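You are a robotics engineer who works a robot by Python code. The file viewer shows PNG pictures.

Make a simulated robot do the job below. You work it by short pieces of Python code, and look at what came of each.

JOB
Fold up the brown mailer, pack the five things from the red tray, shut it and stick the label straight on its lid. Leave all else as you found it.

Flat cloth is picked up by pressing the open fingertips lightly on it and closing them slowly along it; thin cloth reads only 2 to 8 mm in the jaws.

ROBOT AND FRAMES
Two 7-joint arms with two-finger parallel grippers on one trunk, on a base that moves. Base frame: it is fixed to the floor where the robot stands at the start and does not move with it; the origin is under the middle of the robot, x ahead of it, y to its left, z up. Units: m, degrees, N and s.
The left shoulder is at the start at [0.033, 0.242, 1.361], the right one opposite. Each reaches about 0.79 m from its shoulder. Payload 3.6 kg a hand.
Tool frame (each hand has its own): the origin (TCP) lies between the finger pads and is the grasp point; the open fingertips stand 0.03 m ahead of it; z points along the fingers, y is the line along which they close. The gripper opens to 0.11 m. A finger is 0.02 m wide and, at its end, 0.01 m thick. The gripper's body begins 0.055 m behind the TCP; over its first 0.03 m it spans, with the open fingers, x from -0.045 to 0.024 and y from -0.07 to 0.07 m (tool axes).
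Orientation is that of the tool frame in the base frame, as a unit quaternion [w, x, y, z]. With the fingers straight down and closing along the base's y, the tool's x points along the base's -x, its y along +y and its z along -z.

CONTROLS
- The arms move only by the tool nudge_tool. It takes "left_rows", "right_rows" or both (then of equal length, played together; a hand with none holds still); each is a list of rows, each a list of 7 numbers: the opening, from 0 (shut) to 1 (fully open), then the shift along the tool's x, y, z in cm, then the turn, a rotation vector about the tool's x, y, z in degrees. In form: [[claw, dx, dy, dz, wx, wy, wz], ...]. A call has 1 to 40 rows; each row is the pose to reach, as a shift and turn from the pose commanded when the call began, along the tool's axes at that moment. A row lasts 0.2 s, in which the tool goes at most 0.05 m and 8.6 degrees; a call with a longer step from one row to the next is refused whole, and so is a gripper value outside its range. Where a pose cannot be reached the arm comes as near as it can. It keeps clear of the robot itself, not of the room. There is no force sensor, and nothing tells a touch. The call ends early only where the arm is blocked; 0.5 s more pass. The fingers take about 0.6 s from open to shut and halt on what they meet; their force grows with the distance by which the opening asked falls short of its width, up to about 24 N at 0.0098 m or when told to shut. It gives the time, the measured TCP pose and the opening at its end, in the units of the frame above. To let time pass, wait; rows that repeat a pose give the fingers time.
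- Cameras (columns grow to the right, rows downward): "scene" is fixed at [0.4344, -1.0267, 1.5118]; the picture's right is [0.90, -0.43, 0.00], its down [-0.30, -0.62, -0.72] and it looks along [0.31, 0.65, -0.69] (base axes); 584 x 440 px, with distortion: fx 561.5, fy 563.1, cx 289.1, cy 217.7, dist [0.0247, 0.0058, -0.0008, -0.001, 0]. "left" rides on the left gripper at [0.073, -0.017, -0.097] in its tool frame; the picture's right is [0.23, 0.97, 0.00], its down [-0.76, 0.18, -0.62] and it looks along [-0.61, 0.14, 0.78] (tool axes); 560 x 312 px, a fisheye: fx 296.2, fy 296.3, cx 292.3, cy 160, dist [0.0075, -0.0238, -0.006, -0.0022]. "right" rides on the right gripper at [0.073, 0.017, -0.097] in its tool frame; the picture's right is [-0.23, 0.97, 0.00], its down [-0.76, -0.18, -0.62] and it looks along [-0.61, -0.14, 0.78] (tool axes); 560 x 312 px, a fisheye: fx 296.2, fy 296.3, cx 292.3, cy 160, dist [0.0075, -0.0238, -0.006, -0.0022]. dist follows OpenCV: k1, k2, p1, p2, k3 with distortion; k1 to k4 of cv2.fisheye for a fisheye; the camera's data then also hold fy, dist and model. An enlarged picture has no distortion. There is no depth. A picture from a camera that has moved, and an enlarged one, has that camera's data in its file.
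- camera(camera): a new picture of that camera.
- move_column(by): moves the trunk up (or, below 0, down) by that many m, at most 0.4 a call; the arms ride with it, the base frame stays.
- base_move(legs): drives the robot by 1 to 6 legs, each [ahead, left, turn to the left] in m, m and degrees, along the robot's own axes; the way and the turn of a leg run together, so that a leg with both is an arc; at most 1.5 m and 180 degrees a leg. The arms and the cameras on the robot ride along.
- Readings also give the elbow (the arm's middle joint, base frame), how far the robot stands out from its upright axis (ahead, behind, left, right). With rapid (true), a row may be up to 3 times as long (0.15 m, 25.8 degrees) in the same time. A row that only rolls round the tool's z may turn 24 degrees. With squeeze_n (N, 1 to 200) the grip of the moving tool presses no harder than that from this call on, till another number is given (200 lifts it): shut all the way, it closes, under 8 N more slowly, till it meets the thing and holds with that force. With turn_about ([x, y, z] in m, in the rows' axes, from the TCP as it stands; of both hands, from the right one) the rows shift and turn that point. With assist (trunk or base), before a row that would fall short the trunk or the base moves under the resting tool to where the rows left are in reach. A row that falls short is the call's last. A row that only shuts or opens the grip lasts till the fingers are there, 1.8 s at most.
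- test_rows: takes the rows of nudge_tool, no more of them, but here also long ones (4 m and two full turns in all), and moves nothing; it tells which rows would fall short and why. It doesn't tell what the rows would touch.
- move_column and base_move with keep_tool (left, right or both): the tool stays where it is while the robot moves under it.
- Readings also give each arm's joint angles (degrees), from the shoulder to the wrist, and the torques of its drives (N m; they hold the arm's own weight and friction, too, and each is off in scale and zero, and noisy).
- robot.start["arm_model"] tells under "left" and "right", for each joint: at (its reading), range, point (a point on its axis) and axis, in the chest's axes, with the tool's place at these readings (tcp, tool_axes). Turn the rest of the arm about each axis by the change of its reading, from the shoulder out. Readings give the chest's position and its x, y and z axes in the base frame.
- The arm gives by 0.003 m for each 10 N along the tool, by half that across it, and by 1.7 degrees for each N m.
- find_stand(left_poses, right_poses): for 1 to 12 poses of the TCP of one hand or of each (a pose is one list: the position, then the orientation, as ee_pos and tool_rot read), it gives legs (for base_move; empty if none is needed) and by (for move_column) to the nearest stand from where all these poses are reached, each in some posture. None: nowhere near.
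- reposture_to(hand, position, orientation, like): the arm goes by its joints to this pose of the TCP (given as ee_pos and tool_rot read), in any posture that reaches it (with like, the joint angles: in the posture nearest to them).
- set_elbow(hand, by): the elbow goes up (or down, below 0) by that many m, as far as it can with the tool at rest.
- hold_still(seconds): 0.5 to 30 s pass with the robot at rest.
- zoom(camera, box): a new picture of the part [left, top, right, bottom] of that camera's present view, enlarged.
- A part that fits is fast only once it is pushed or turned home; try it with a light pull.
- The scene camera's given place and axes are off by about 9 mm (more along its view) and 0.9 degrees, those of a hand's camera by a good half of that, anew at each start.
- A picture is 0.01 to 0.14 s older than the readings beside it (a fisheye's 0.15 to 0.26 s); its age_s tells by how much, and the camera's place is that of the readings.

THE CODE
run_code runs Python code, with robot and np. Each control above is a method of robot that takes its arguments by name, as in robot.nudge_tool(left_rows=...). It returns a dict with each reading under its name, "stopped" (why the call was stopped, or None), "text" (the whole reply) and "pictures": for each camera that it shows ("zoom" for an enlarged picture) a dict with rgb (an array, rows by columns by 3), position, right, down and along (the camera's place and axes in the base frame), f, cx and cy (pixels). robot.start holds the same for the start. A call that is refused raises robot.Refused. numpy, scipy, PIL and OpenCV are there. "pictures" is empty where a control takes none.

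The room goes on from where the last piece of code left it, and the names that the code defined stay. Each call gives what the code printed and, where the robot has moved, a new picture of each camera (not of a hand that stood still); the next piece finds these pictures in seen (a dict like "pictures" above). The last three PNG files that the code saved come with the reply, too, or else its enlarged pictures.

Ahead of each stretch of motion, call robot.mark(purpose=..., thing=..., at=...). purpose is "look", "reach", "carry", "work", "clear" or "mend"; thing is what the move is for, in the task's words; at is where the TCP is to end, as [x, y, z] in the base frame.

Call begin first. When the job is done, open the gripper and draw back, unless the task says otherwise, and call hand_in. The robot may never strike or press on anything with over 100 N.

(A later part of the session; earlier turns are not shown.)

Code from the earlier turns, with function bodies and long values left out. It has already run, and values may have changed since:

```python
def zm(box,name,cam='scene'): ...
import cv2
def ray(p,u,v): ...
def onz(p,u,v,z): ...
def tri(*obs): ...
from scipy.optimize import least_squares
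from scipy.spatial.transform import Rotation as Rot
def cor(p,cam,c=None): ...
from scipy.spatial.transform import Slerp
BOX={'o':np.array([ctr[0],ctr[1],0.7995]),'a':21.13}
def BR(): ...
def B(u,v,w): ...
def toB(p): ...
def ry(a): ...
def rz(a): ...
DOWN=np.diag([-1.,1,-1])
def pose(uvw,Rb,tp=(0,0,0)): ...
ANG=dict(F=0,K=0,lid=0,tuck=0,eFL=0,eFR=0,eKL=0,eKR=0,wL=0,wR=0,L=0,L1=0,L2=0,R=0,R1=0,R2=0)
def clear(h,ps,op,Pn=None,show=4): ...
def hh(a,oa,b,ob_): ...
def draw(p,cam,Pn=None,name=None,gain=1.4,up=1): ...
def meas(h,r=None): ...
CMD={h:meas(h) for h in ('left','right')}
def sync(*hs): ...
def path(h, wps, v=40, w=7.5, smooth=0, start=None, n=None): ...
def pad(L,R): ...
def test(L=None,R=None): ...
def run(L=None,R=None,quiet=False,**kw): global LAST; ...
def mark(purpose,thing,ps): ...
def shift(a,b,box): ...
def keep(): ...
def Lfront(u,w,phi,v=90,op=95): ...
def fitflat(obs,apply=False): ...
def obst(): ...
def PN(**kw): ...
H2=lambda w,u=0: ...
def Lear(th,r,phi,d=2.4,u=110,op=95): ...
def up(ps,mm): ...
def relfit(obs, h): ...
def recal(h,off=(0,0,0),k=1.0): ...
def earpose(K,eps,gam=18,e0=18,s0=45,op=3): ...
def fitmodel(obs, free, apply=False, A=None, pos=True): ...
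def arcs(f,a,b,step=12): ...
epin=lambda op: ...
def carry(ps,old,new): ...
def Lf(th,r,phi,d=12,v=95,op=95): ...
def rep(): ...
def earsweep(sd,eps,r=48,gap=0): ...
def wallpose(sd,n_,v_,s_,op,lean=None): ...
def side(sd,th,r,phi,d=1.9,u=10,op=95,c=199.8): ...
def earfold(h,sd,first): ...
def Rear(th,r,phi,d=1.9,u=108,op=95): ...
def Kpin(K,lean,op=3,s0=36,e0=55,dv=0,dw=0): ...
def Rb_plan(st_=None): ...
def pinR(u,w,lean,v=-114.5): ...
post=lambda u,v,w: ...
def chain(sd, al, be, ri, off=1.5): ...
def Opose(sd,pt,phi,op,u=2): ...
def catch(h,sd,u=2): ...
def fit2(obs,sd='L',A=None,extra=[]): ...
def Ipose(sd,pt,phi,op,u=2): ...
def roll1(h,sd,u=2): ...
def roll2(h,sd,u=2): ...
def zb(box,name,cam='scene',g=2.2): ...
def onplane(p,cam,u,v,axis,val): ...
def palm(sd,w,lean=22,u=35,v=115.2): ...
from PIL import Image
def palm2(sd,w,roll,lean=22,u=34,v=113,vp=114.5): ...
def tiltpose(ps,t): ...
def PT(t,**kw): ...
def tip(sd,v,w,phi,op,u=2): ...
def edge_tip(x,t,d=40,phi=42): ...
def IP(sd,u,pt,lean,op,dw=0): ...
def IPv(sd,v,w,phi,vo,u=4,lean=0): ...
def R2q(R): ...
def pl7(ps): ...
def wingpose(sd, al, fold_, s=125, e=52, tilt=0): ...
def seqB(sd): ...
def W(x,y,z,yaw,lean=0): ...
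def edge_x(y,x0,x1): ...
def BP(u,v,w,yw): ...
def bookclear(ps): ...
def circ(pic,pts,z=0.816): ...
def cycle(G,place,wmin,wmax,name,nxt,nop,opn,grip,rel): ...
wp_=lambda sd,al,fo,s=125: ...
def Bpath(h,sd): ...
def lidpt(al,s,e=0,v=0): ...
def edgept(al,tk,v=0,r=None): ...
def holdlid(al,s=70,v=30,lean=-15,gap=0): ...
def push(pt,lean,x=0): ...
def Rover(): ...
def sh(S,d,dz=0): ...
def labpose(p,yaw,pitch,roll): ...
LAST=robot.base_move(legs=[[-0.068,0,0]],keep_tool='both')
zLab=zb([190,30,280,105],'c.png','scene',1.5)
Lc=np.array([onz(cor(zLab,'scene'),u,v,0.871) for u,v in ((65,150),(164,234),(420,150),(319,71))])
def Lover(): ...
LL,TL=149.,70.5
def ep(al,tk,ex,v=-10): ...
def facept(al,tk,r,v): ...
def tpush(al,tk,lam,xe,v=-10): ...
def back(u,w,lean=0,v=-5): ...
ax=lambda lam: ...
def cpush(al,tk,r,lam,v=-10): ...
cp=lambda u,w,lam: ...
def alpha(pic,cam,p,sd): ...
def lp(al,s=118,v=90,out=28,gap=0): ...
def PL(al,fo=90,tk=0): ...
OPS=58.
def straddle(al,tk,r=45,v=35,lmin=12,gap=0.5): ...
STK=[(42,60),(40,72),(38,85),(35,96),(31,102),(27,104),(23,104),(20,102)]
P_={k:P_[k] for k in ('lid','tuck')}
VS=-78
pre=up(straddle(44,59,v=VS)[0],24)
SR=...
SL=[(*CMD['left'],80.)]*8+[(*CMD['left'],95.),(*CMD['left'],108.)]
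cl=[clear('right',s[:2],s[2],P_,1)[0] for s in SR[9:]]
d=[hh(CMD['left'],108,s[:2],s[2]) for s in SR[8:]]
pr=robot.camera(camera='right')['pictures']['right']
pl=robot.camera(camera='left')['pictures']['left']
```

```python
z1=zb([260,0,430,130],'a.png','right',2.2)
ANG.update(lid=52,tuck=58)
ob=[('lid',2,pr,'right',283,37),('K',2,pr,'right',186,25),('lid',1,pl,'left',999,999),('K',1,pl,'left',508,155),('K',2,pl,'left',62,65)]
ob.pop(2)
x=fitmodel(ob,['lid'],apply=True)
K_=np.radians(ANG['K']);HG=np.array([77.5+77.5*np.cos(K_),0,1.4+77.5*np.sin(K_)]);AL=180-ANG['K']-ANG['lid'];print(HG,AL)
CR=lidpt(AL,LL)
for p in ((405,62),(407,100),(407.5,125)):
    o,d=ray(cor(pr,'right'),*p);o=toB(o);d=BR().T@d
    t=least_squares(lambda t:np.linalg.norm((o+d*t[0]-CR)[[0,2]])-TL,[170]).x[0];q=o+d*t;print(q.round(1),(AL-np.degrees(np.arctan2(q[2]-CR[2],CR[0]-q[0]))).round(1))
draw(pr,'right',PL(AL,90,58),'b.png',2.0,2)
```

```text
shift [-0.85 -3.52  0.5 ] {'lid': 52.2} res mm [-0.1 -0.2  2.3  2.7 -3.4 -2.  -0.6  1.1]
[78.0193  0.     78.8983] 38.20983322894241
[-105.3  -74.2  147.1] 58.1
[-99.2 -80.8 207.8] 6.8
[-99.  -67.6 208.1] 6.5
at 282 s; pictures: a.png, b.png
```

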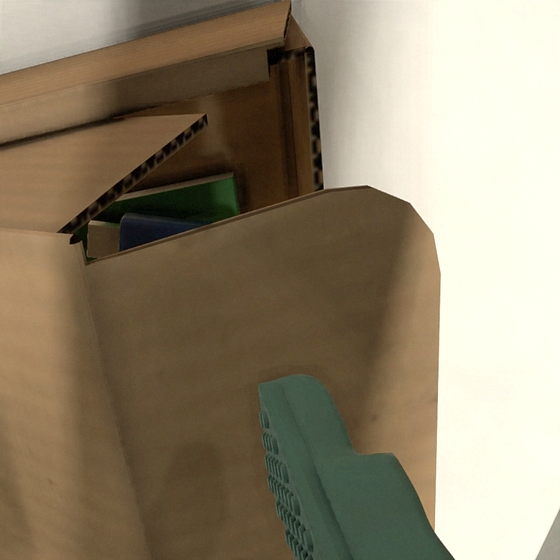

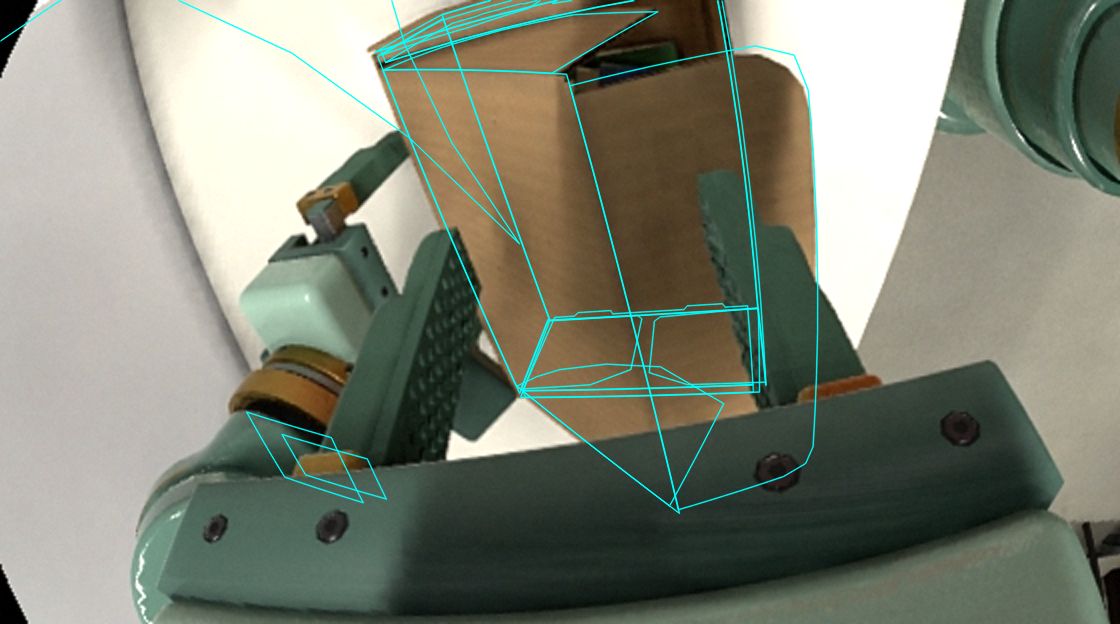

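```python
VS=-76
st=lambda al,tk,**k:straddle(al,tk,v=VS,**k)[0]
SR=path('right',[(up(st(38.2,58),8),OPS,20),(st(38.2,58),OPS,8)]+[(st(al,tk),OPS,8) for al,tk in ((37.7,72),(36.5,85),(34.5,96),(30.5,103))],smooth=0.3);SR.append(SR[-1])
d=min(hh(CMD['left'],108,s[:2],OPS) for s in SR);print(len(SR),d);assert d>8
assert 'every row' in test(R=SR)['text']
mark('work','tuck flap of the lid: guide it inside the front wall',SR[-1]);run(R=SR)
pr=robot.camera(camera='right')['pictures']['right'];draw(pr,'right',PL(30.5,90,103),'a.png',2.0,2)
z1=zb([240,0,430,160],'b.png','right',2.4)
```

```text
10 12.1
every row is in reach
left tcp [87.8 -1.7 91.1] err [-2.4  0.6 -0.9] rot [0.1 0.6 0.1] op 108.1 q [89, -9, -110, 31, 128, -88, 68] tq [15.94, -0.58, 2.52, 0.01, 0.01, 0.08, -0.16] elb [-132.  166.  357.]
right tcp [-51.3 -76.3 152.2] err [-1.6 -0.3  1.5] rot [-0.1 -0.2  0. ] op 59.5 q [57, 22, -61, 116, 87, -135, 26] tq [12.37, -0.48, 4.58, 1.69, -0.34, -0.33, -0.01] elb [-222. -331.  226.]
t 284.5 chest [0.1842, -0.4179, 1.2102] stopped None
at 284 s; pictures: scene, right, a.png, b.png
```

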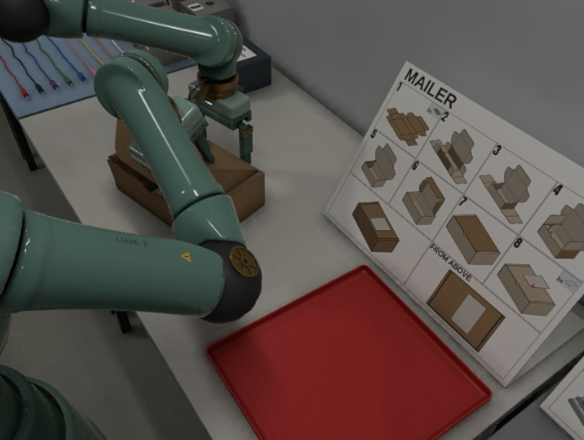

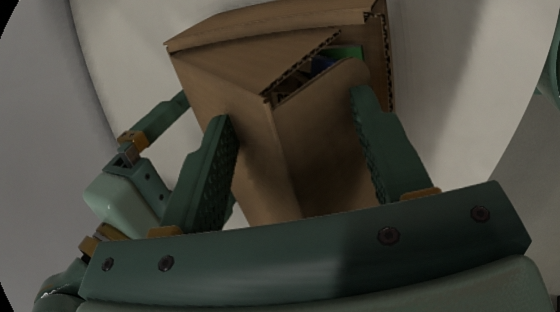

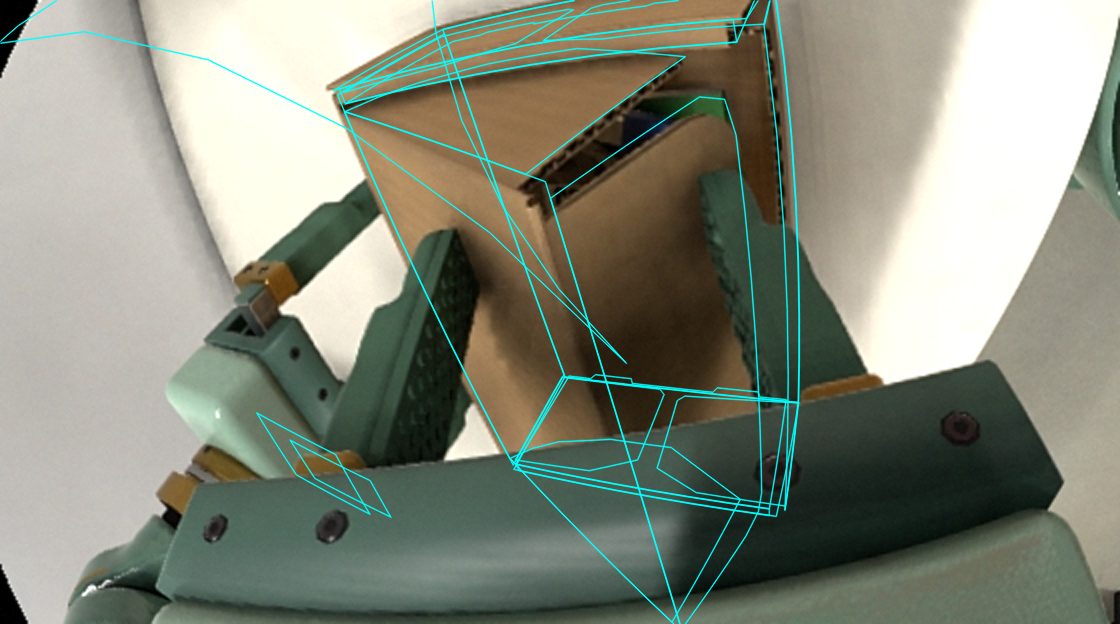

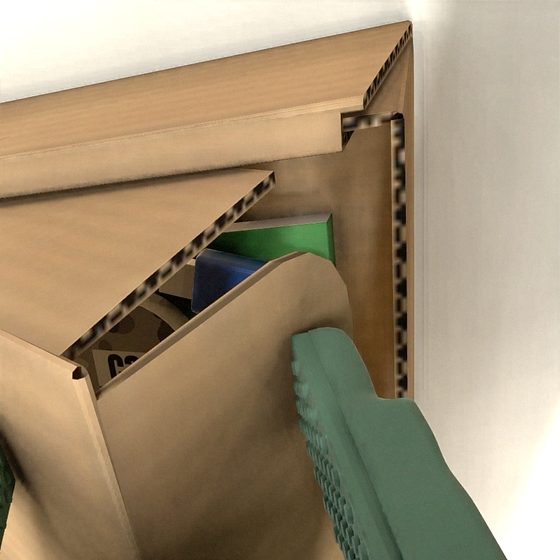

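```python
SR=path('right',[(st(al,tk,gap=g),OPS,6) for al,tk,g in ((27,104,0),(24,104,-1),(21,103,-1.5))],smooth=0.3);SR.append(SR[-1])
mark('work','tuck flap of the lid: guide it inside the front wall',SR[-1]);run(R=SR)
ps=meas('right');Rb=BR().T@ps[1];print([(toB(ps[0])+Rb@np.array([0,k*29.7,30])).round(1) for k in (1,-1)],straddle(21,103,v=VS,gap=-1.5)[1])
pr=robot.camera(camera='right')['pictures']['right'];draw(pr,'right',PL(22,90,103),'a.png',2.0,2)
z1=zb([240,0,430,160],'b.png','right',2.4)
```

```text
left tcp [87.8 -1.7 91. ] err [-2.4  0.6 -1. ] rot [0.2 0.5 0.1] op 108.1 q [89, -9, -110, 31, 128, -88, 69] tq [16.19, -0.31, 2.52, 0.29, 0.08, 0.03, -0.14] elb [-133.  166.  356.]
right tcp [-58.9 -74.5 129. ] err [-1.4  1.5  0.9] rot [ 0.1 -0.6  0.1] op 60.0 q [51, 24, -63, 119, 71, -128, 22] tq [10.79, -0.14, 4.17, 2.92, -0.35, -0.28, 0.06] elb [-245. -332.  204.]
t 285.5 chest [0.1844, -0.4179, 1.2101] stopped None
[array([-70.3, -74.5,  88.3]), array([-18.4, -74.5, 117.2])] 28.50000000000069
at 286 s; pictures: scene, right, a.png, b.png
```

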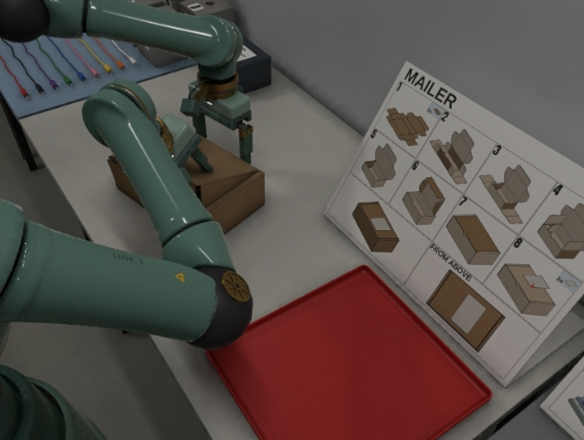

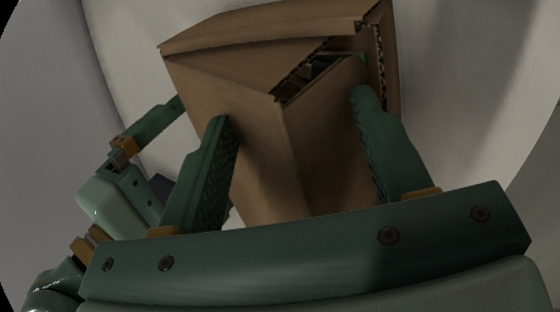

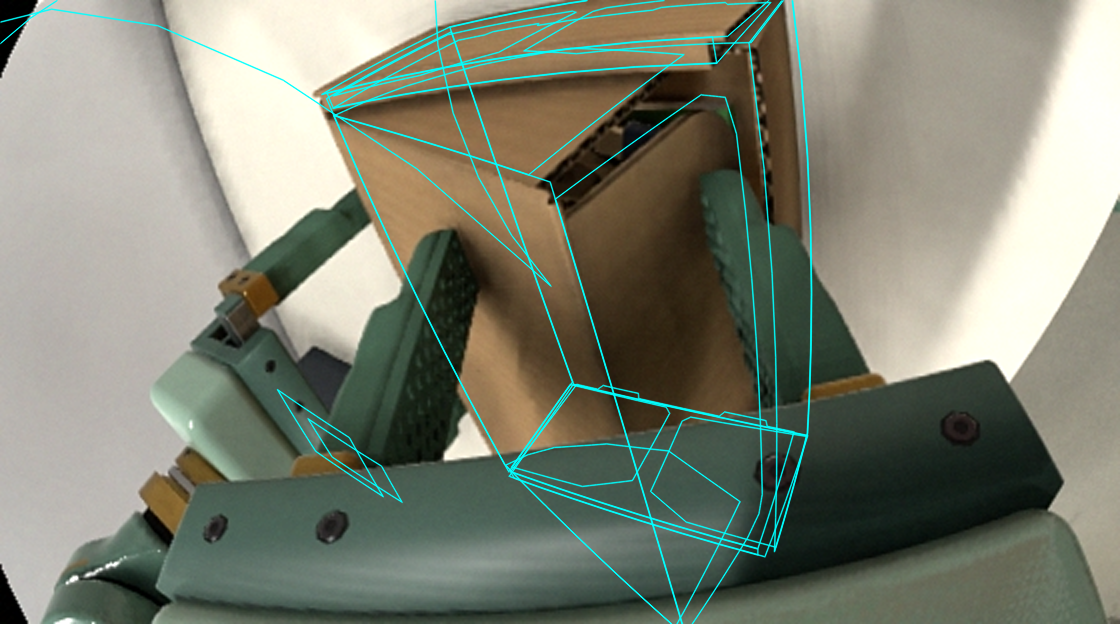

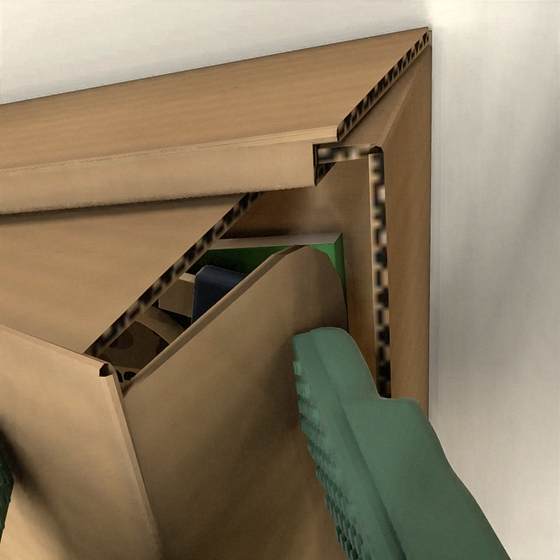

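```python
def rear(u,w,lam,op,v=-76): return pose((u,v,w),ry(-lam)@rz(90)@DOWN,(0,-op/2,30)),op
SR=path('right',[(*rear(-18,115.5,21,68),6),(*rear(-19.5,112,13,77),6),(*rear(-22,103,7,83),8),(*rear(-24,92,4,84),8),(*rear(-25,82,3,84),6),(*rear(-25,75,3,84),4)],smooth=0.2);SR+=[SR[-1]]*2
d=min(hh(CMD['left'],108,s[:2],s[2]) for s in SR);print(len(SR),d,[(toB(s[0])+BR().T@s[1]@np.array([0,s[2]/2,30])).round(0)[[0,2]].tolist() for s in SR]);assert d>8
assert 'every row' in test(R=SR)['text']
mark('work','lid of the mailer: press it shut',SR[-1]);run(R=SR)
ps=meas('right');Rb=BR().T@ps[1];print([(toB(ps[0])+Rb@np.array([0,k*42,30])).round(1) for k in (1,-1)])
pr=robot.camera(camera='right')['pictures']['right'];draw(pr,'right',PL(0,90,85),'a.png',2.0,2)
z1=zb([240,0,430,160],'b.png','right',2.0)
```

```text
10 11.7 [[-80.0, 91.0], [-91.0, 94.0], [-103.0, 93.0], [-107.0, 88.0], [-108.0, 83.0], [-109.0, 78.0], [-109.0, 74.0], [-109.0, 71.0], [-109.0, 71.0], [-109.0, 71.0]]
every row is in reach
left tcp [87.2 -1.8 91.3] err [-2.9  0.5 -0.7] rot [0.2 0.5 0. ] op 108.1 q [89, -9, -110, 31, 128, -88, 68] tq [15.75, -0.1, 2.84, -0.38, -0.09, 0.22, -0.05] elb [-133.  166.  356.]
right tcp [-69.2 -75.7 104. ] err [-0.6  0.3  1.2] rot [-0.2 -0.8 -0. ] op 83.1 q [56, 20, -61, 104, 101, -136, 24] tq [9.94, 0.32, 2.77, 1.67, 0.05, 0.04, 0.01] elb [-219. -321.  221.]
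t 287.6 chest [0.1839, -0.4181, 1.21] stopped None
[array([-109.1,  -75.8,   71.3]), array([-25.3, -75.8,  76.8])]
at 288 s; pictures: scene, right, a.png, b.png
```

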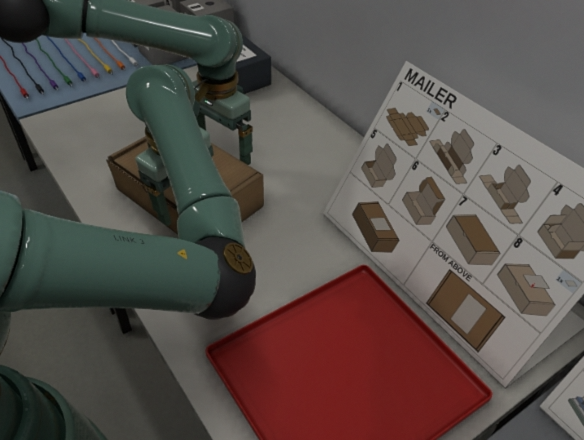

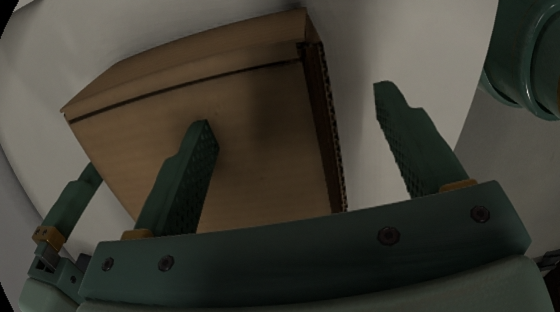

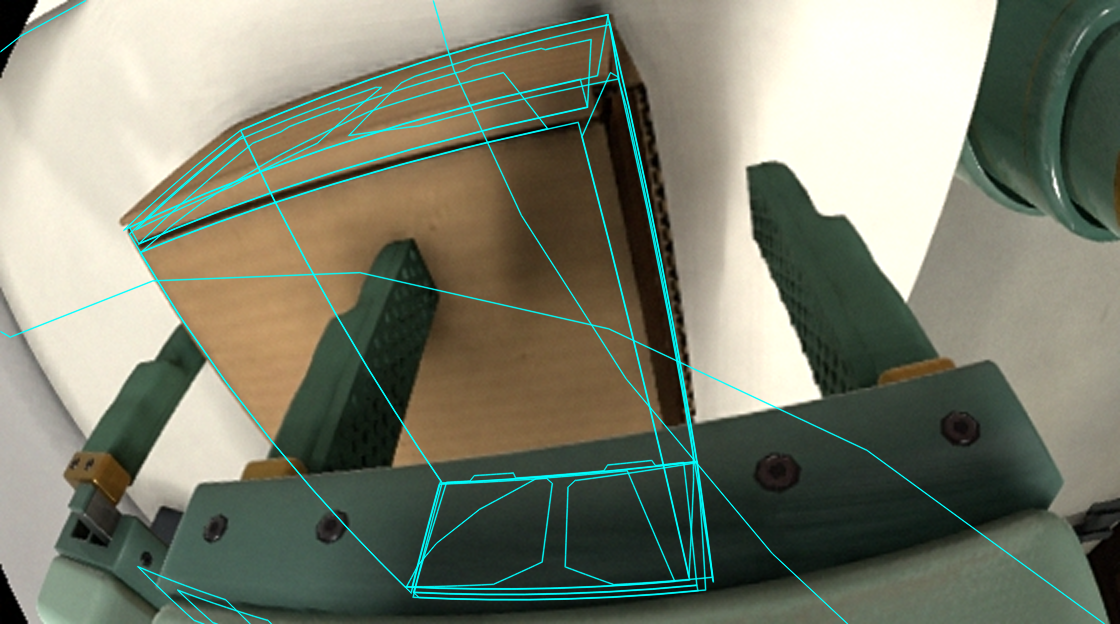

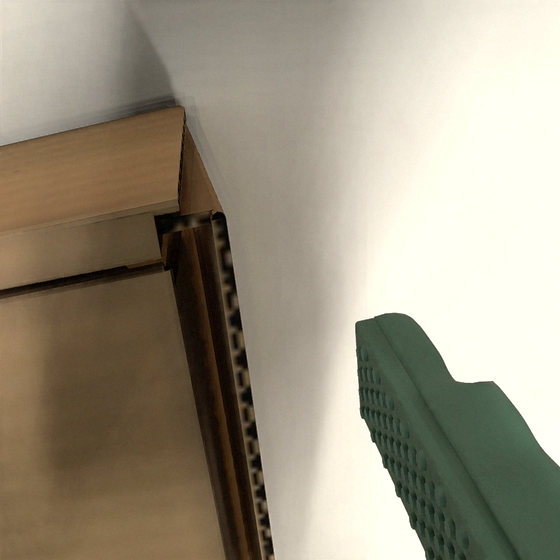

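```python
c=cor(zLab,'scene')
print('bar',[onz(c,u,v,0.869).round(4) for u,v in ((107,120),(236,230),(251,225))],'body',[onz(c,u,v,0.870).round(4) for u,v in ((264,237),(505,160))])
LN=(Lc[0]+Lc[1])/2;LF=(Lc[2]+Lc[3])/2;LD=(LF-LN)/np.linalg.norm(LF-LN);LY=np.degrees(np.arctan2(LD[1],LD[0]));print(LN,LY,[((onz(c,u,v,0.869)-LN)@LD*1000).round(1) for u,v in ((107,120),(236,230),(264,237))])
def LP(tip,yaw,pitch,roll=-90):
    R=rz(yaw)@ry(-(90-pitch))@rz(roll)@DOWN;return np.array(tip)-R[:,2]*0.03,R
for dy,dz in ((0,0),(12,0),(0,0.06),(0,0.1)):
    g=LP(LN+LD*0.02,LY+dy,3);pre=LP(LN-LD*0.025,LY+dy,3)
    pl_=LP(B(-34,0,79+96*np.sin(np.radians(12))),BOX['a']+dy,12)
    S=[(*up(CMD['left'],70),40.),(*LP((0.68,-0.06,0.95),18,50,-45),30.),(*LP((0.70,0.05,0.89),LY+dy,12,-85),30.),(*pre,30.),(*g,30.),(*up(g,30),0.),(*LP((0.66,-0.05,0.93),16+dy,10),0.),(*up(pl_,25),0.),(*pl_,0.),(pl_[0]-pl_[1][:,2]*0.04,pl_[1],20.)]
    Rs=[(*pose((45,-70,200),rz(90)@DOWN),0.)]
    print(dy,dz);test(sh(S,0,-dz),sh(Rs,0,-dz))
```

```text
bar [array([0.7794, 0.1582, 0.869 ]), array([0.7966, 0.0578, 0.869 ]), array([0.8031, 0.0591, 0.869 ])] body [array([0.804 , 0.0471, 0.87  ]), array([0.9109, 0.0648, 0.87  ])]
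[0.7626 0.1003 0.871 ] 10.556237431420865 [np.float64(27.1), np.float64(25.6), np.float64(31.7)]
0 0
left hand would fall short: row 5 (row 5: the arm is stretched; short by 0.005 m and 0.0 degrees; another posture of the arm reaches the last pose; with assist the robot looks for a place from which the rows are in reach)
right hand would fall short: row 1 (row 1: the arm would meet the other arm; short by 0.005 m and 0.0 degrees; the last pose is in reach with the trunk moved by -0.05 m; with assist the robot looks for a place from which the rows are in reach)
12 0
right hand would fall short: row 1 (row 1: the arm would meet the other arm; short by 0.005 m and 0.0 degrees; the last pose is in reach with the trunk moved by -0.05 m; with assist the robot looks for a place from which the rows are in reach)
0 0.06
left hand would fall short: row 10 (row 10: the arm would meet the robot's body; short by 0.019 m and 0.0 degrees; the last pose is in reach with the trunk moved by 0.05 m; with assist the robot looks for a place from which the rows are in reach)
right hand would fall short: row 1 (row 1: the arm would meet the other arm; short by 0.003 m and 0.0 degrees; another posture of the arm reaches the last pose; with assist the robot looks for a place from which the rows are in reach)
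0 0.1
left hand would fall short: row 2, 3, 4, 10 (row 2: the arm would meet the other arm; short by 0.14 m and 61.0 degrees; the last pose is in reach with the trunk moved by 0.1 m; with assist the robot looks for a place from which the rows are in reach)
at 288 s; pictures: scene
```

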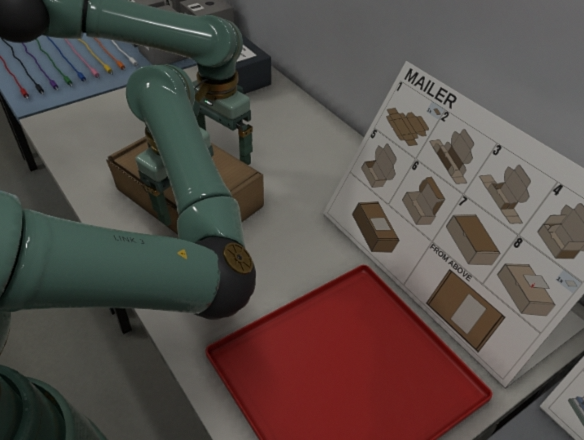

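```python
recal('left',k=0.6)
DY=12
def LH(p,yaw,pitch,depth=19):
    # p: middle of the label's free end; yaw, pitch of the label; the hand is turned DY in the label's plane
    Rl=rz(yaw)@ry(pitch);R=Rl@rz(DY)@ry(-90)@rz(-90)@DOWN
    tip=np.array(p)+Rl@np.array([depth,0,0])/1000;return tip-R[:,2]*0.03,R
g=LH(LN,LY,2.5);pre=(g[0]-g[1][:,2]*0.042,g[1]);print(g[1].round(2))
mid=lambda f:Slerp([0,1],Rot.from_matrix([CMD['left'][1],pre[1]]))(f).as_matrix()
SL=path('left',[(back(97,98,0,0),95,18),((B(95,70,165),mid(0.15)),60,30),((B(120,190,150),mid(0.6)),34,30),((pre[0]+[-0.012,-0.01,0.022],mid(0.92)),26,26),(pre,26,14)],smooth=0.8);SL.append(SL[-1])
RS=pose((40,-62,205),rz(90)@DOWN)
SR=path('right',[(*rear(-25,95,3,84),10),(*rear(-28,135,3,70),16)],smooth=0.4);SR+=[SR[-1]]*4;SR+=path('right',[(RS,0,20)],start=SR[-1])
SL,SR=pad(SL,SR);P_=PL(-1,90,85)
print(len(SL),[clear('left',s[:2],s[2],P_,1)[0] for s in SL[1::2]],[hh(a[:2],a[2],b[:2],b[2]) for a,b in zip(SL[::2],SR[::2])])
t=test(SL+[(*g,26.)],SR)
```

```text
[[-0.38  0.04  0.92]
 [ 0.92  0.01  0.38]
 [ 0.01  1.   -0.04]]
20 [(16.2, 'f-', 'K'), (38.0, 'f-', 'K'), (42.4, 'f-', 'K'), (40.6, 'f-', 'L'), (53.0, 'f-', 'L'), (55.4, 'body', 'L'), (44.4, 'body', 'L'), (51.8, 'f-', 'label'), (25.8, 'f-', 'label'), (16.2, 'body', 'table')] [12.8, 28.1, 63.9, 53.6, 58.9, 80.1, 113.4, 167.3, 229.8, 270.8]
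every row is in reach
at 288 s; pictures: scene
```

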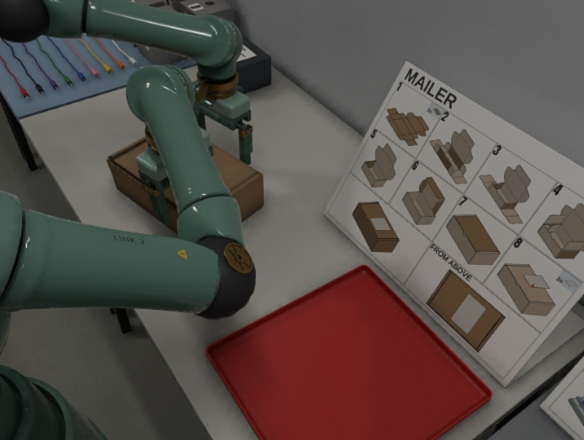

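```python
mark('reach','label',g);run(SL,SR)
pr=robot.camera(camera='right')['pictures']['right'];draw(pr,'right',PL(-1,90,85),'a.png',1.8,2)
zl=zb([190,20,390,200],'b.png','left',2.0)
zs=zm([90,30,290,270],'c.png')
```

```text
left tcp [230.5 248.7  71.2] err [ 1.6  0.1 -2.8] rot [0.2 0.3 0.3] op 27.2 q [75, 22, -124, 50, -21, -58, 77] tq [14.68, 1.62, 3.16, -1.06, -0.53, -0.48, -0.07] elb [-151.  341.  281.]
right tcp [ 40.  -61.1 204.8] err [ 0.   0.9 -0.2] rot [-0.1 -0.3  0.1] op 0.0 q [77, 9, -59, 73, 115, -139, 15] tq [16.47, -1.31, 5.05, 2.45, 0.0, -0.08, -0.02] elb [-155. -263.  317.]
t 292.1 chest [0.1856, -0.4178, 1.2095] stopped None
at 292 s; pictures: scene, right, left, a.png, b.png, c.png
```

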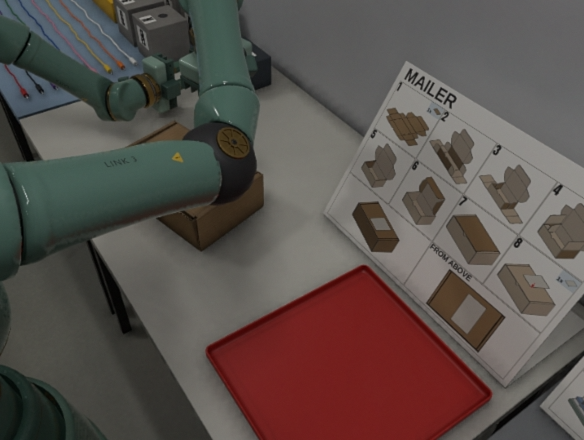

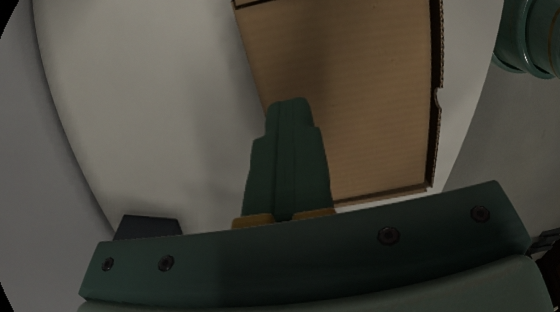

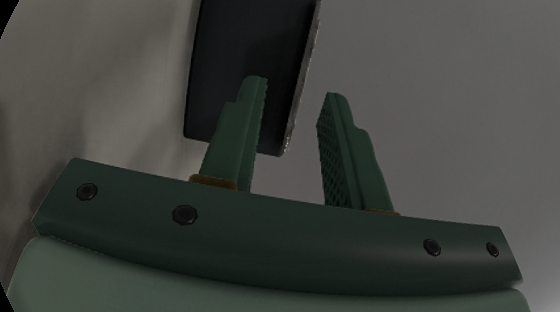

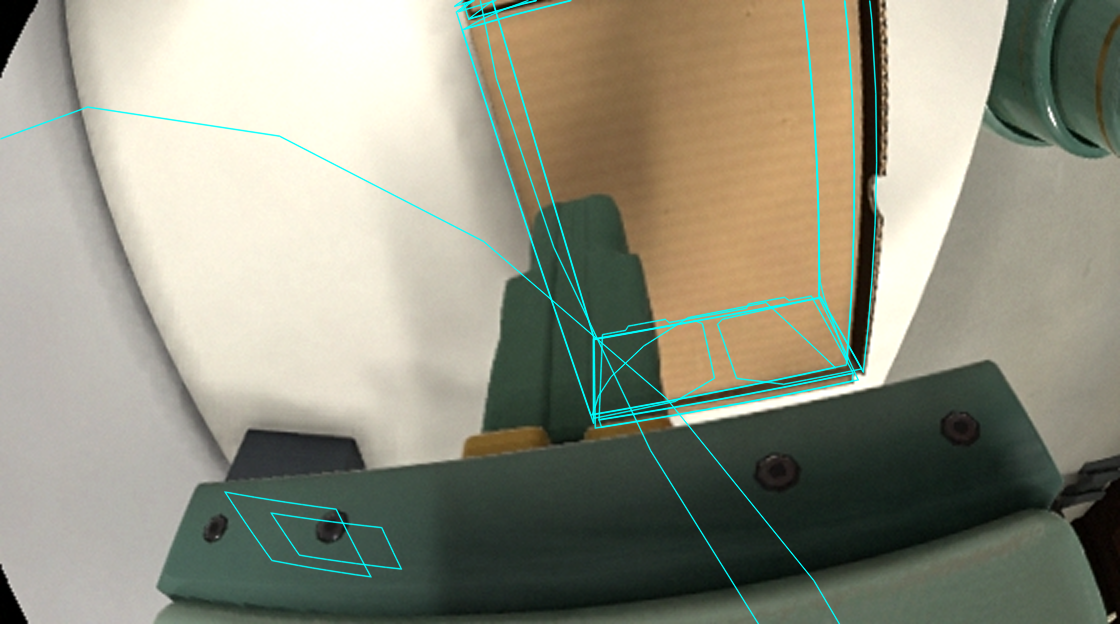

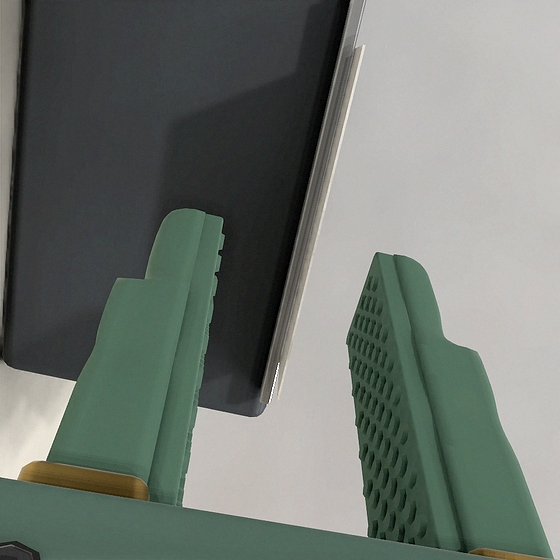

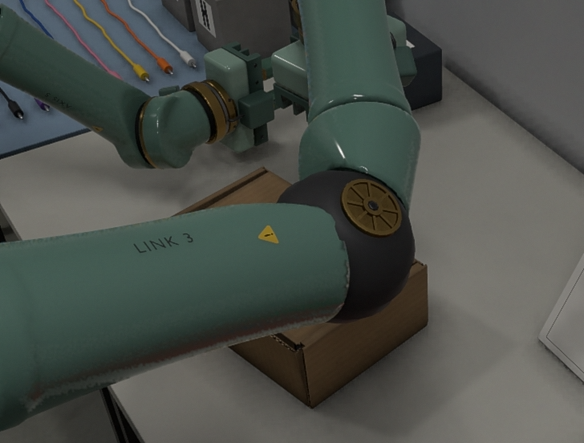

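```python
cs=cor(zLab,'scene');cl_=cor(zl,'left')
A1,r1=tri((cs,65,150),(cl_,365,46));A2,r2=tri((cs,164,234),(cl_,279,403));print(A1,r1,A2,r2)
ps=meas('left')
for A in (A1,A2): print(((A-ps[0])@ps[1]*1000).round(1))
for p,Lk in (((365,46),Lc[0]),((279,403),Lc[1])):
    o,d=ray(cl_,*p);t=(Lk-o)@d/(d@d);q=o+d*t;print(q,((q-ps[0])@ps[1]*1000).round(1))
print(ps[0],g[0])
```

```text
[0.754  0.1326 0.8746] [0.0004, 0.0004] [0.768  0.0572 0.8748] [0.0006, 0.0006]
[36.7  6.5 56. ]
[-38.3   6.8  39.7]
[0.7563 0.1334 0.8752] [36.5  7.2 58.5]
[0.7681 0.0575 0.8753] [-38.    7.3  39.8]
[0.7163 0.077  0.8704] [0.7536 0.0923 0.8715]
at 292 s; pictures: none, as the robot has not moved
```

```python
sync('left');LN=(A1+A2)/2;LN[2]=0.8747
g=LH(LN,LY,2.0)
SL=path('left',[((g[0]-g[1][:,2]*0.024,g[1]),24,12),(g,20,12)],smooth=0.3);SL.append(SL[-1])
assert 'every row' in test(L=SL)['text']
mark('reach','label',g);run(L=SL)
zl=zb([220,20,360,180],'b.png','left',2.2)
```

```text
every row is in reach
left tcp [265.8 244.   76.7] err [-1.2  1.1  0.8] rot [-0.   0.2 -0.4] op 20.2 q [72, 12, -126, 26, -30, -46, 86] tq [16.11, 1.9, 1.73, -1.76, -0.23, -0.62, -0.15] elb [-149.  288.  260.]
right tcp [ 40.1 -60.9 204.7] err [ 0.1  1.1 -0.3] rot [ 0.  -0.3  0.1] op 0.0 q [77, 9, -59, 73, 115, -139, 15] tq [16.71, -1.09, 4.81, 2.36, 0.03, -0.13, 0.01] elb [-155. -263.  317.]
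t 293.4 chest [0.1857, -0.4176, 1.2095] stopped None
at 293 s; pictures: scene, left, b.png
```

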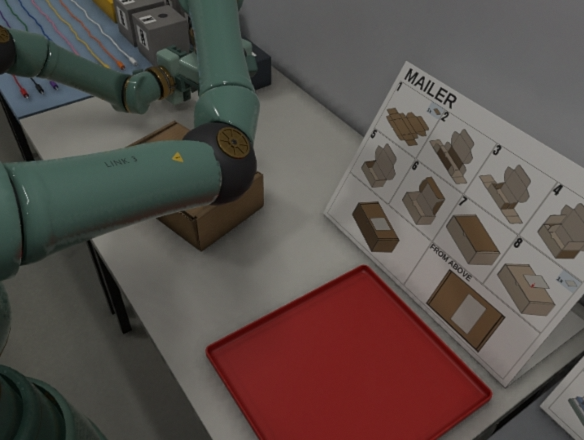

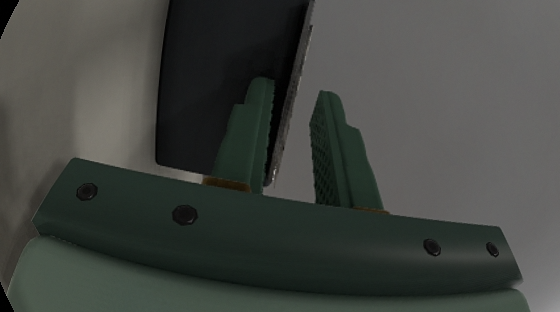

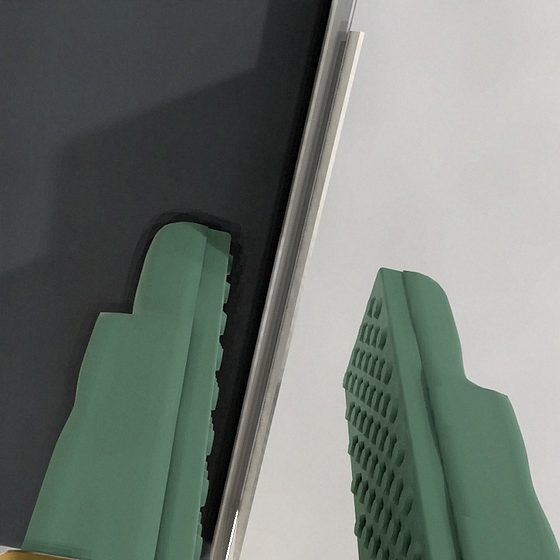

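```python
import inspect
pl=robot.camera(camera='left')['pictures']['left'];pr=robot.camera(camera='right')['pictures']['right'];ps=robot.camera(camera='scene')['pictures']['scene']
Image.fromarray(cv2.resize(pl['rgb'],None,fx=2,fy=2,interpolation=cv2.INTER_CUBIC)).save('l.png')
draw(pr,'right',PL(-1,90,85),'r.png',1.2,2)
Image.fromarray(cv2.resize(np.clip(ps['rgb']*1.5,0,255).astype(np.uint8),None,fx=2,fy=2,interpolation=cv2.INTER_CUBIC)).save('s.png')
print(toB(meas('left')[0]),toB(meas('right')[0]))
```

```text
[265.7989 243.9954  76.7   ] [ 40.1044 -60.9347 204.7   ]
at 293 s; pictures: l.png, r.png, s.png
```

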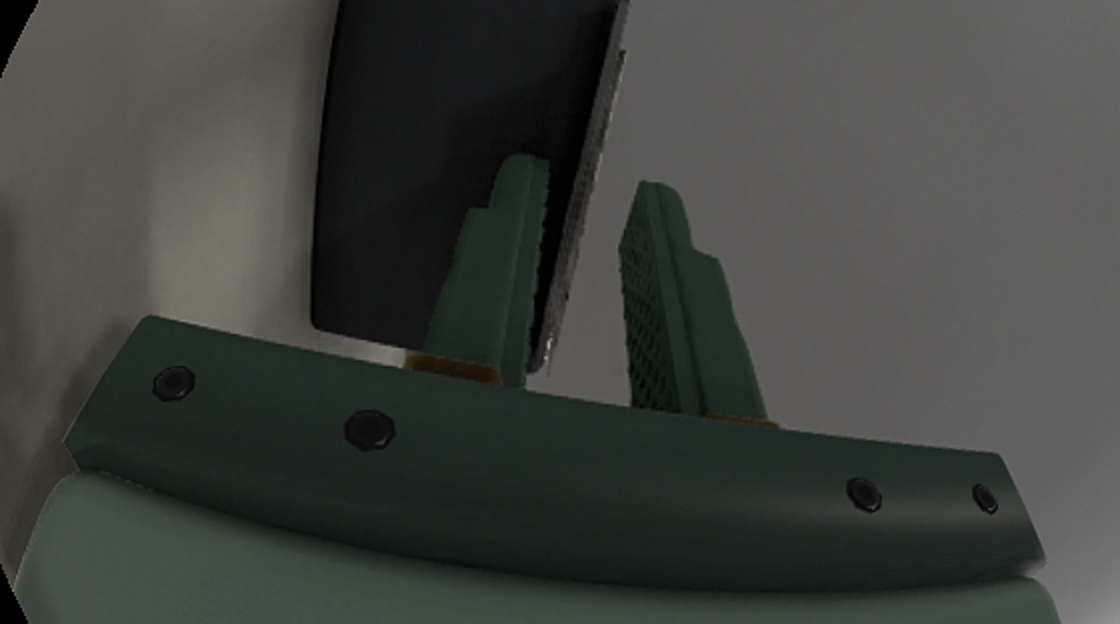

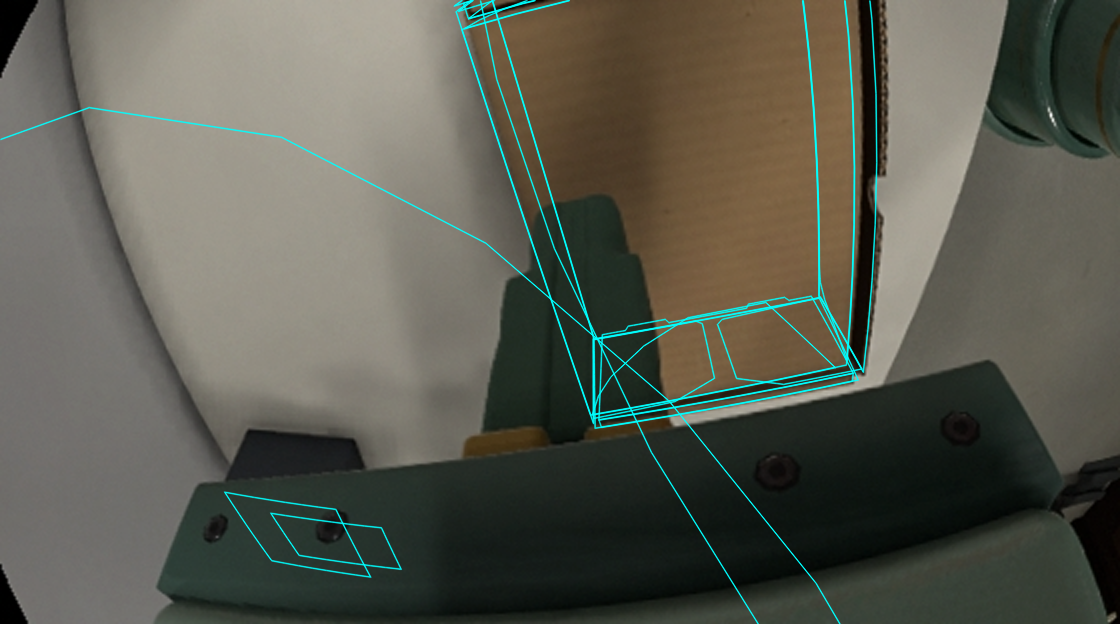

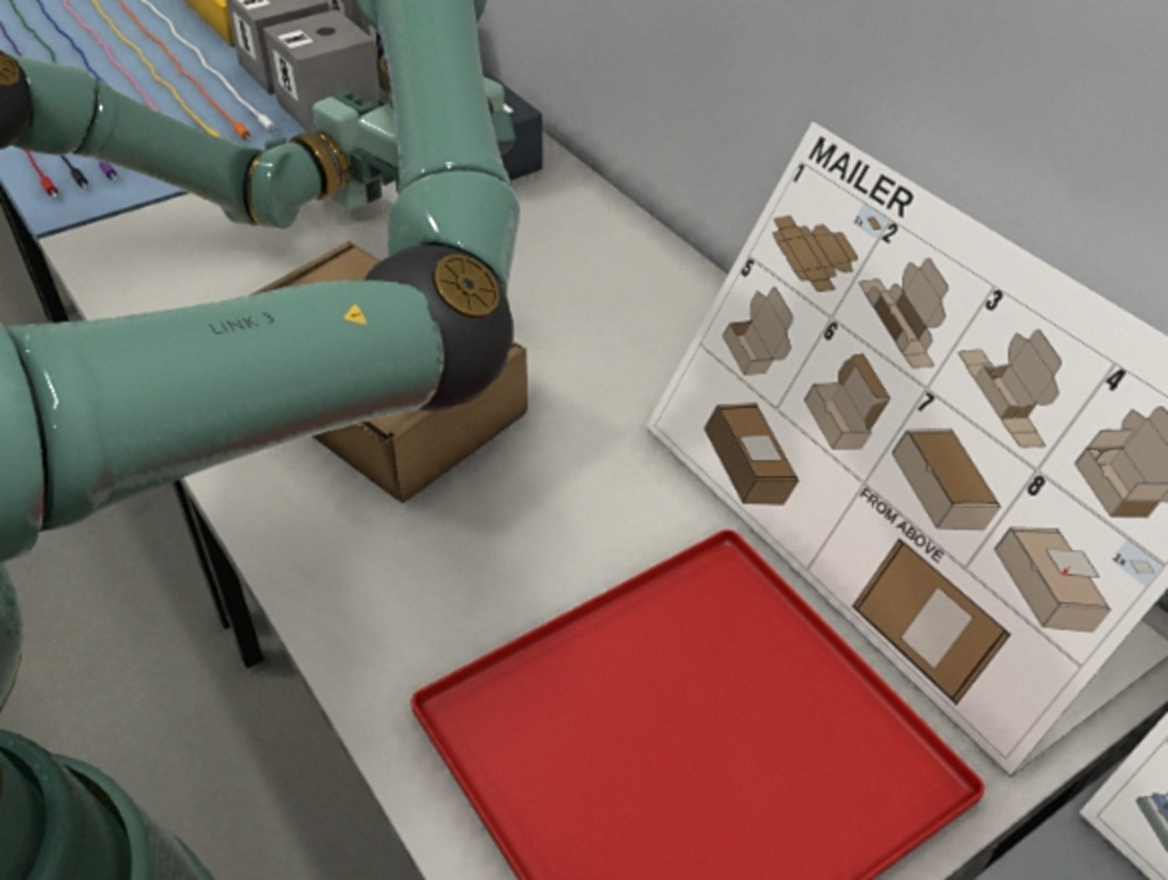

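```python
zs=zb([420,255,520,360],'z1.png','scene',1.6)
zs2=zb([480,240,584,330],'z2.png','scene',1.6)
print(zs['rgb'].shape)
```

```text
(443, 584, 3)
at 293 s; pictures: z1.png, z2.png
```

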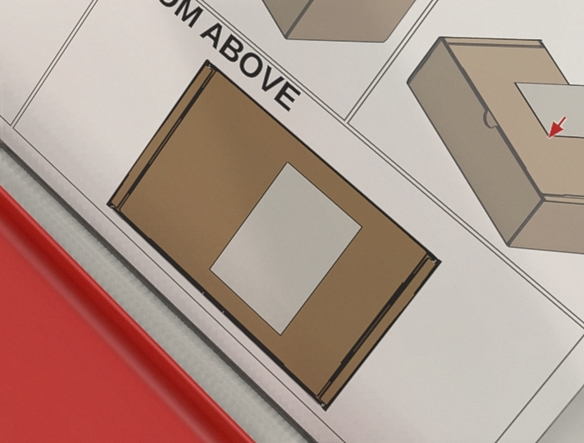

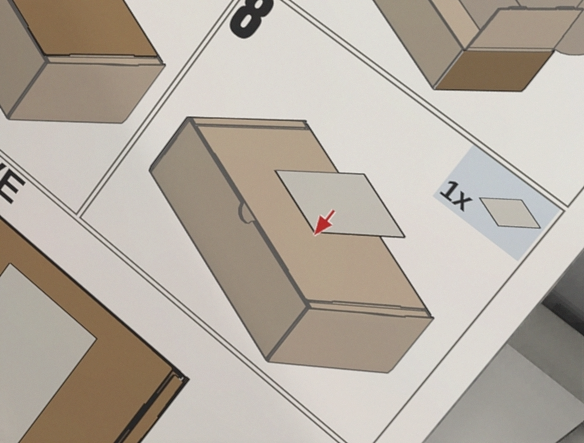

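```python
src=np.float32([[207,60],[441,261],[326,410],[107,204]]);Wd,Hd=232,152
dst=np.float32([[-Wd/2,Hd/2],[Wd/2,Hd/2],[Wd/2,-Hd/2],[-Wd/2,-Hd/2]])
Hm=cv2.getPerspectiveTransform(src,dst)
lab=np.float32([[[288,162],[362,227],[281,335],[209,268]]])
print(cv2.perspectiveTransform(lab,Hm).round(1))
dst2=np.float32([[40,40],[40+Wd*3,40],[40+Wd*3,40+Hd*3],[40,40+Hd*3]])
Image.fromarray(cv2.warpPerspective(np.clip(zs['rgb']*1.5,0,255).astype(np.uint8),cv2.getPerspectiveTransform(src,dst2),(Wd*3+80,Hd*3+80))).save('z3.png')
```

```text
[[[-17.   55.8]
  [ 56.5  55.4]
  [ 56.5 -55.8]
  [-18.3 -55.7]]]
at 293 s; pictures: z3.png
```

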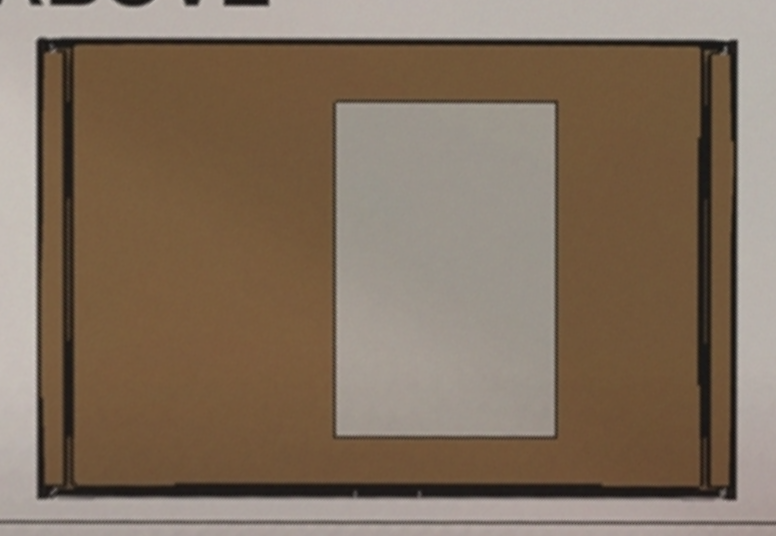

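```python
Rl=rz(LY)
g0=LH(LN+np.array([0,0,-0.0012]),LY,2.0)
p1=LH(LN+Rl@np.array([-0.030,0,0.012]),LY,4.0)
p2=LH(LN+Rl@np.array([-0.075,-0.01,0.05]),LY,6.0)
pv=LH(B(-56,-20,118),BOX['a'],10)
pf=LH(B(-56,-20,100),BOX['a'],12)
pw=LH(B(-96,-20,108),BOX['a'],12)
Lp=path('left',[(g0,0),(p1,0),(p2,0),(pv,0),(pf,0),(pw,14)])
test(Lp)
print(toB(g0[0]),toB(p1[0]),toB(p2[0]),toB(pv[0]))
print(LAST['text'])
```

```text
every row is in reach
[266.9875 242.8636  74.661 ] [237.902  250.1368  88.2216] [191.8509 251.3445 126.5813] [-66.1873 -26.2374 119.7963]
time: 293.4
left_ee_pos: [0.7504, 0.0874, 0.8759]
left_tool_rot: [0.385, 0.404, 0.597, 0.577]
left_opening: 0.0202
left_joint angles: [71.8, 12.0, -125.9, 26.3, -29.6, -46.2, 85.8]
left_joint torques: [16.11, 1.9, 1.73, -1.76, -0.23, -0.62, -0.15]
left_elbow: [0.3546, -0.0452, 1.0595]
right_ee_pos: [0.6721, -0.2838, 1.0039]
right_tool_rot: [-0.002, 0.842, -0.54, 0.001]
right_opening: 0.0
right_joint angles: [77.4, 8.8, -59.2, 73.4, 115.1, -139.4, 14.7]
right_joint torques: [16.71, -1.09, 4.81, 2.36, 0.03, -0.13, 0.01]
right_elbow: [0.5783, -0.5487, 1.1162]
left joints allow a turn about the tool's z of: [260.0, -90.0]
trunk travel left (down, up): [-0.324, 0.439]
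robot x, y, heading: [0.1479, -0.4359, 21.6]
stands out: [0.789, 0.318, 0.361, 0.341]
chest position: [0.1857, -0.4176, 1.2095]
chest axes: [[0.9229, 0.3632, -0.1277], [-0.3662, 0.9305, -0.0002], [0.1188, 0.0469, 0.9918]]
at 293 s; pictures: scene
```

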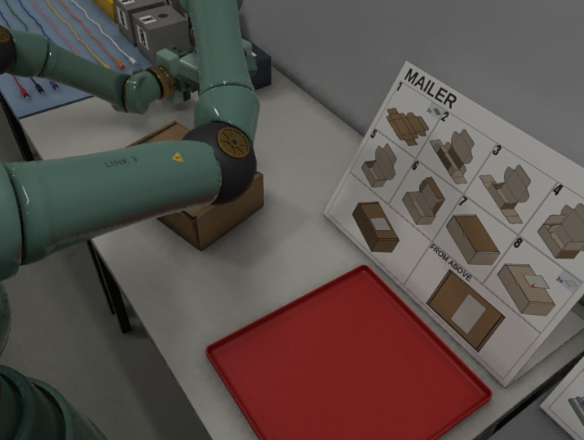

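```python
mark('work','label',p1)
L=path('left',[(g0,0)],n=2)+[(g0[0],g0[1],0)]*3
L+=path('left',[(p1,0,8)],start=(g0[0],g0[1],0))
L+=[L[-1]]
run(L)
pl=robot.camera(camera='left')['pictures']['left']
Image.fromarray(cv2.resize(np.clip(pl['rgb']*1.6,0,255).astype(np.uint8),None,fx=2,fy=2,interpolation=cv2.INTER_CUBIC)).save('l.png')
zb([150,10,300,120],'z1.png','scene',1.8)
print(LAST['left_opening'],(meas('left')[0]-p1[0])*1000)
```

```text
left tcp [236.1 249.5  89.1] err [-1.8 -0.7  0.9] rot [-0.2 -0.2  0.1] op 0.1 q [78, 24, -122, 53, -21, -56, 73] tq [14.57, 1.18, 3.4, -0.86, -0.58, -0.5, -0.06] elb [-148.  352.  299.]
right tcp [ 40.  -61.1 204.7] err [ 0.   0.9 -0.3] rot [ 0.  -0.3  0.1] op 0.0 q [77, 9, -59, 73, 115, -139, 15] tq [17.21, -1.03, 4.81, 2.27, 0.03, -0.11, 0.0] elb [-154. -261.  313.]
t 296.0 chest [0.1856, -0.4178, 1.2095] stopped None
0.0001 [-1.3782 -1.3731  0.8784]
at 296 s; pictures: scene, left, l.png, z1.png
```

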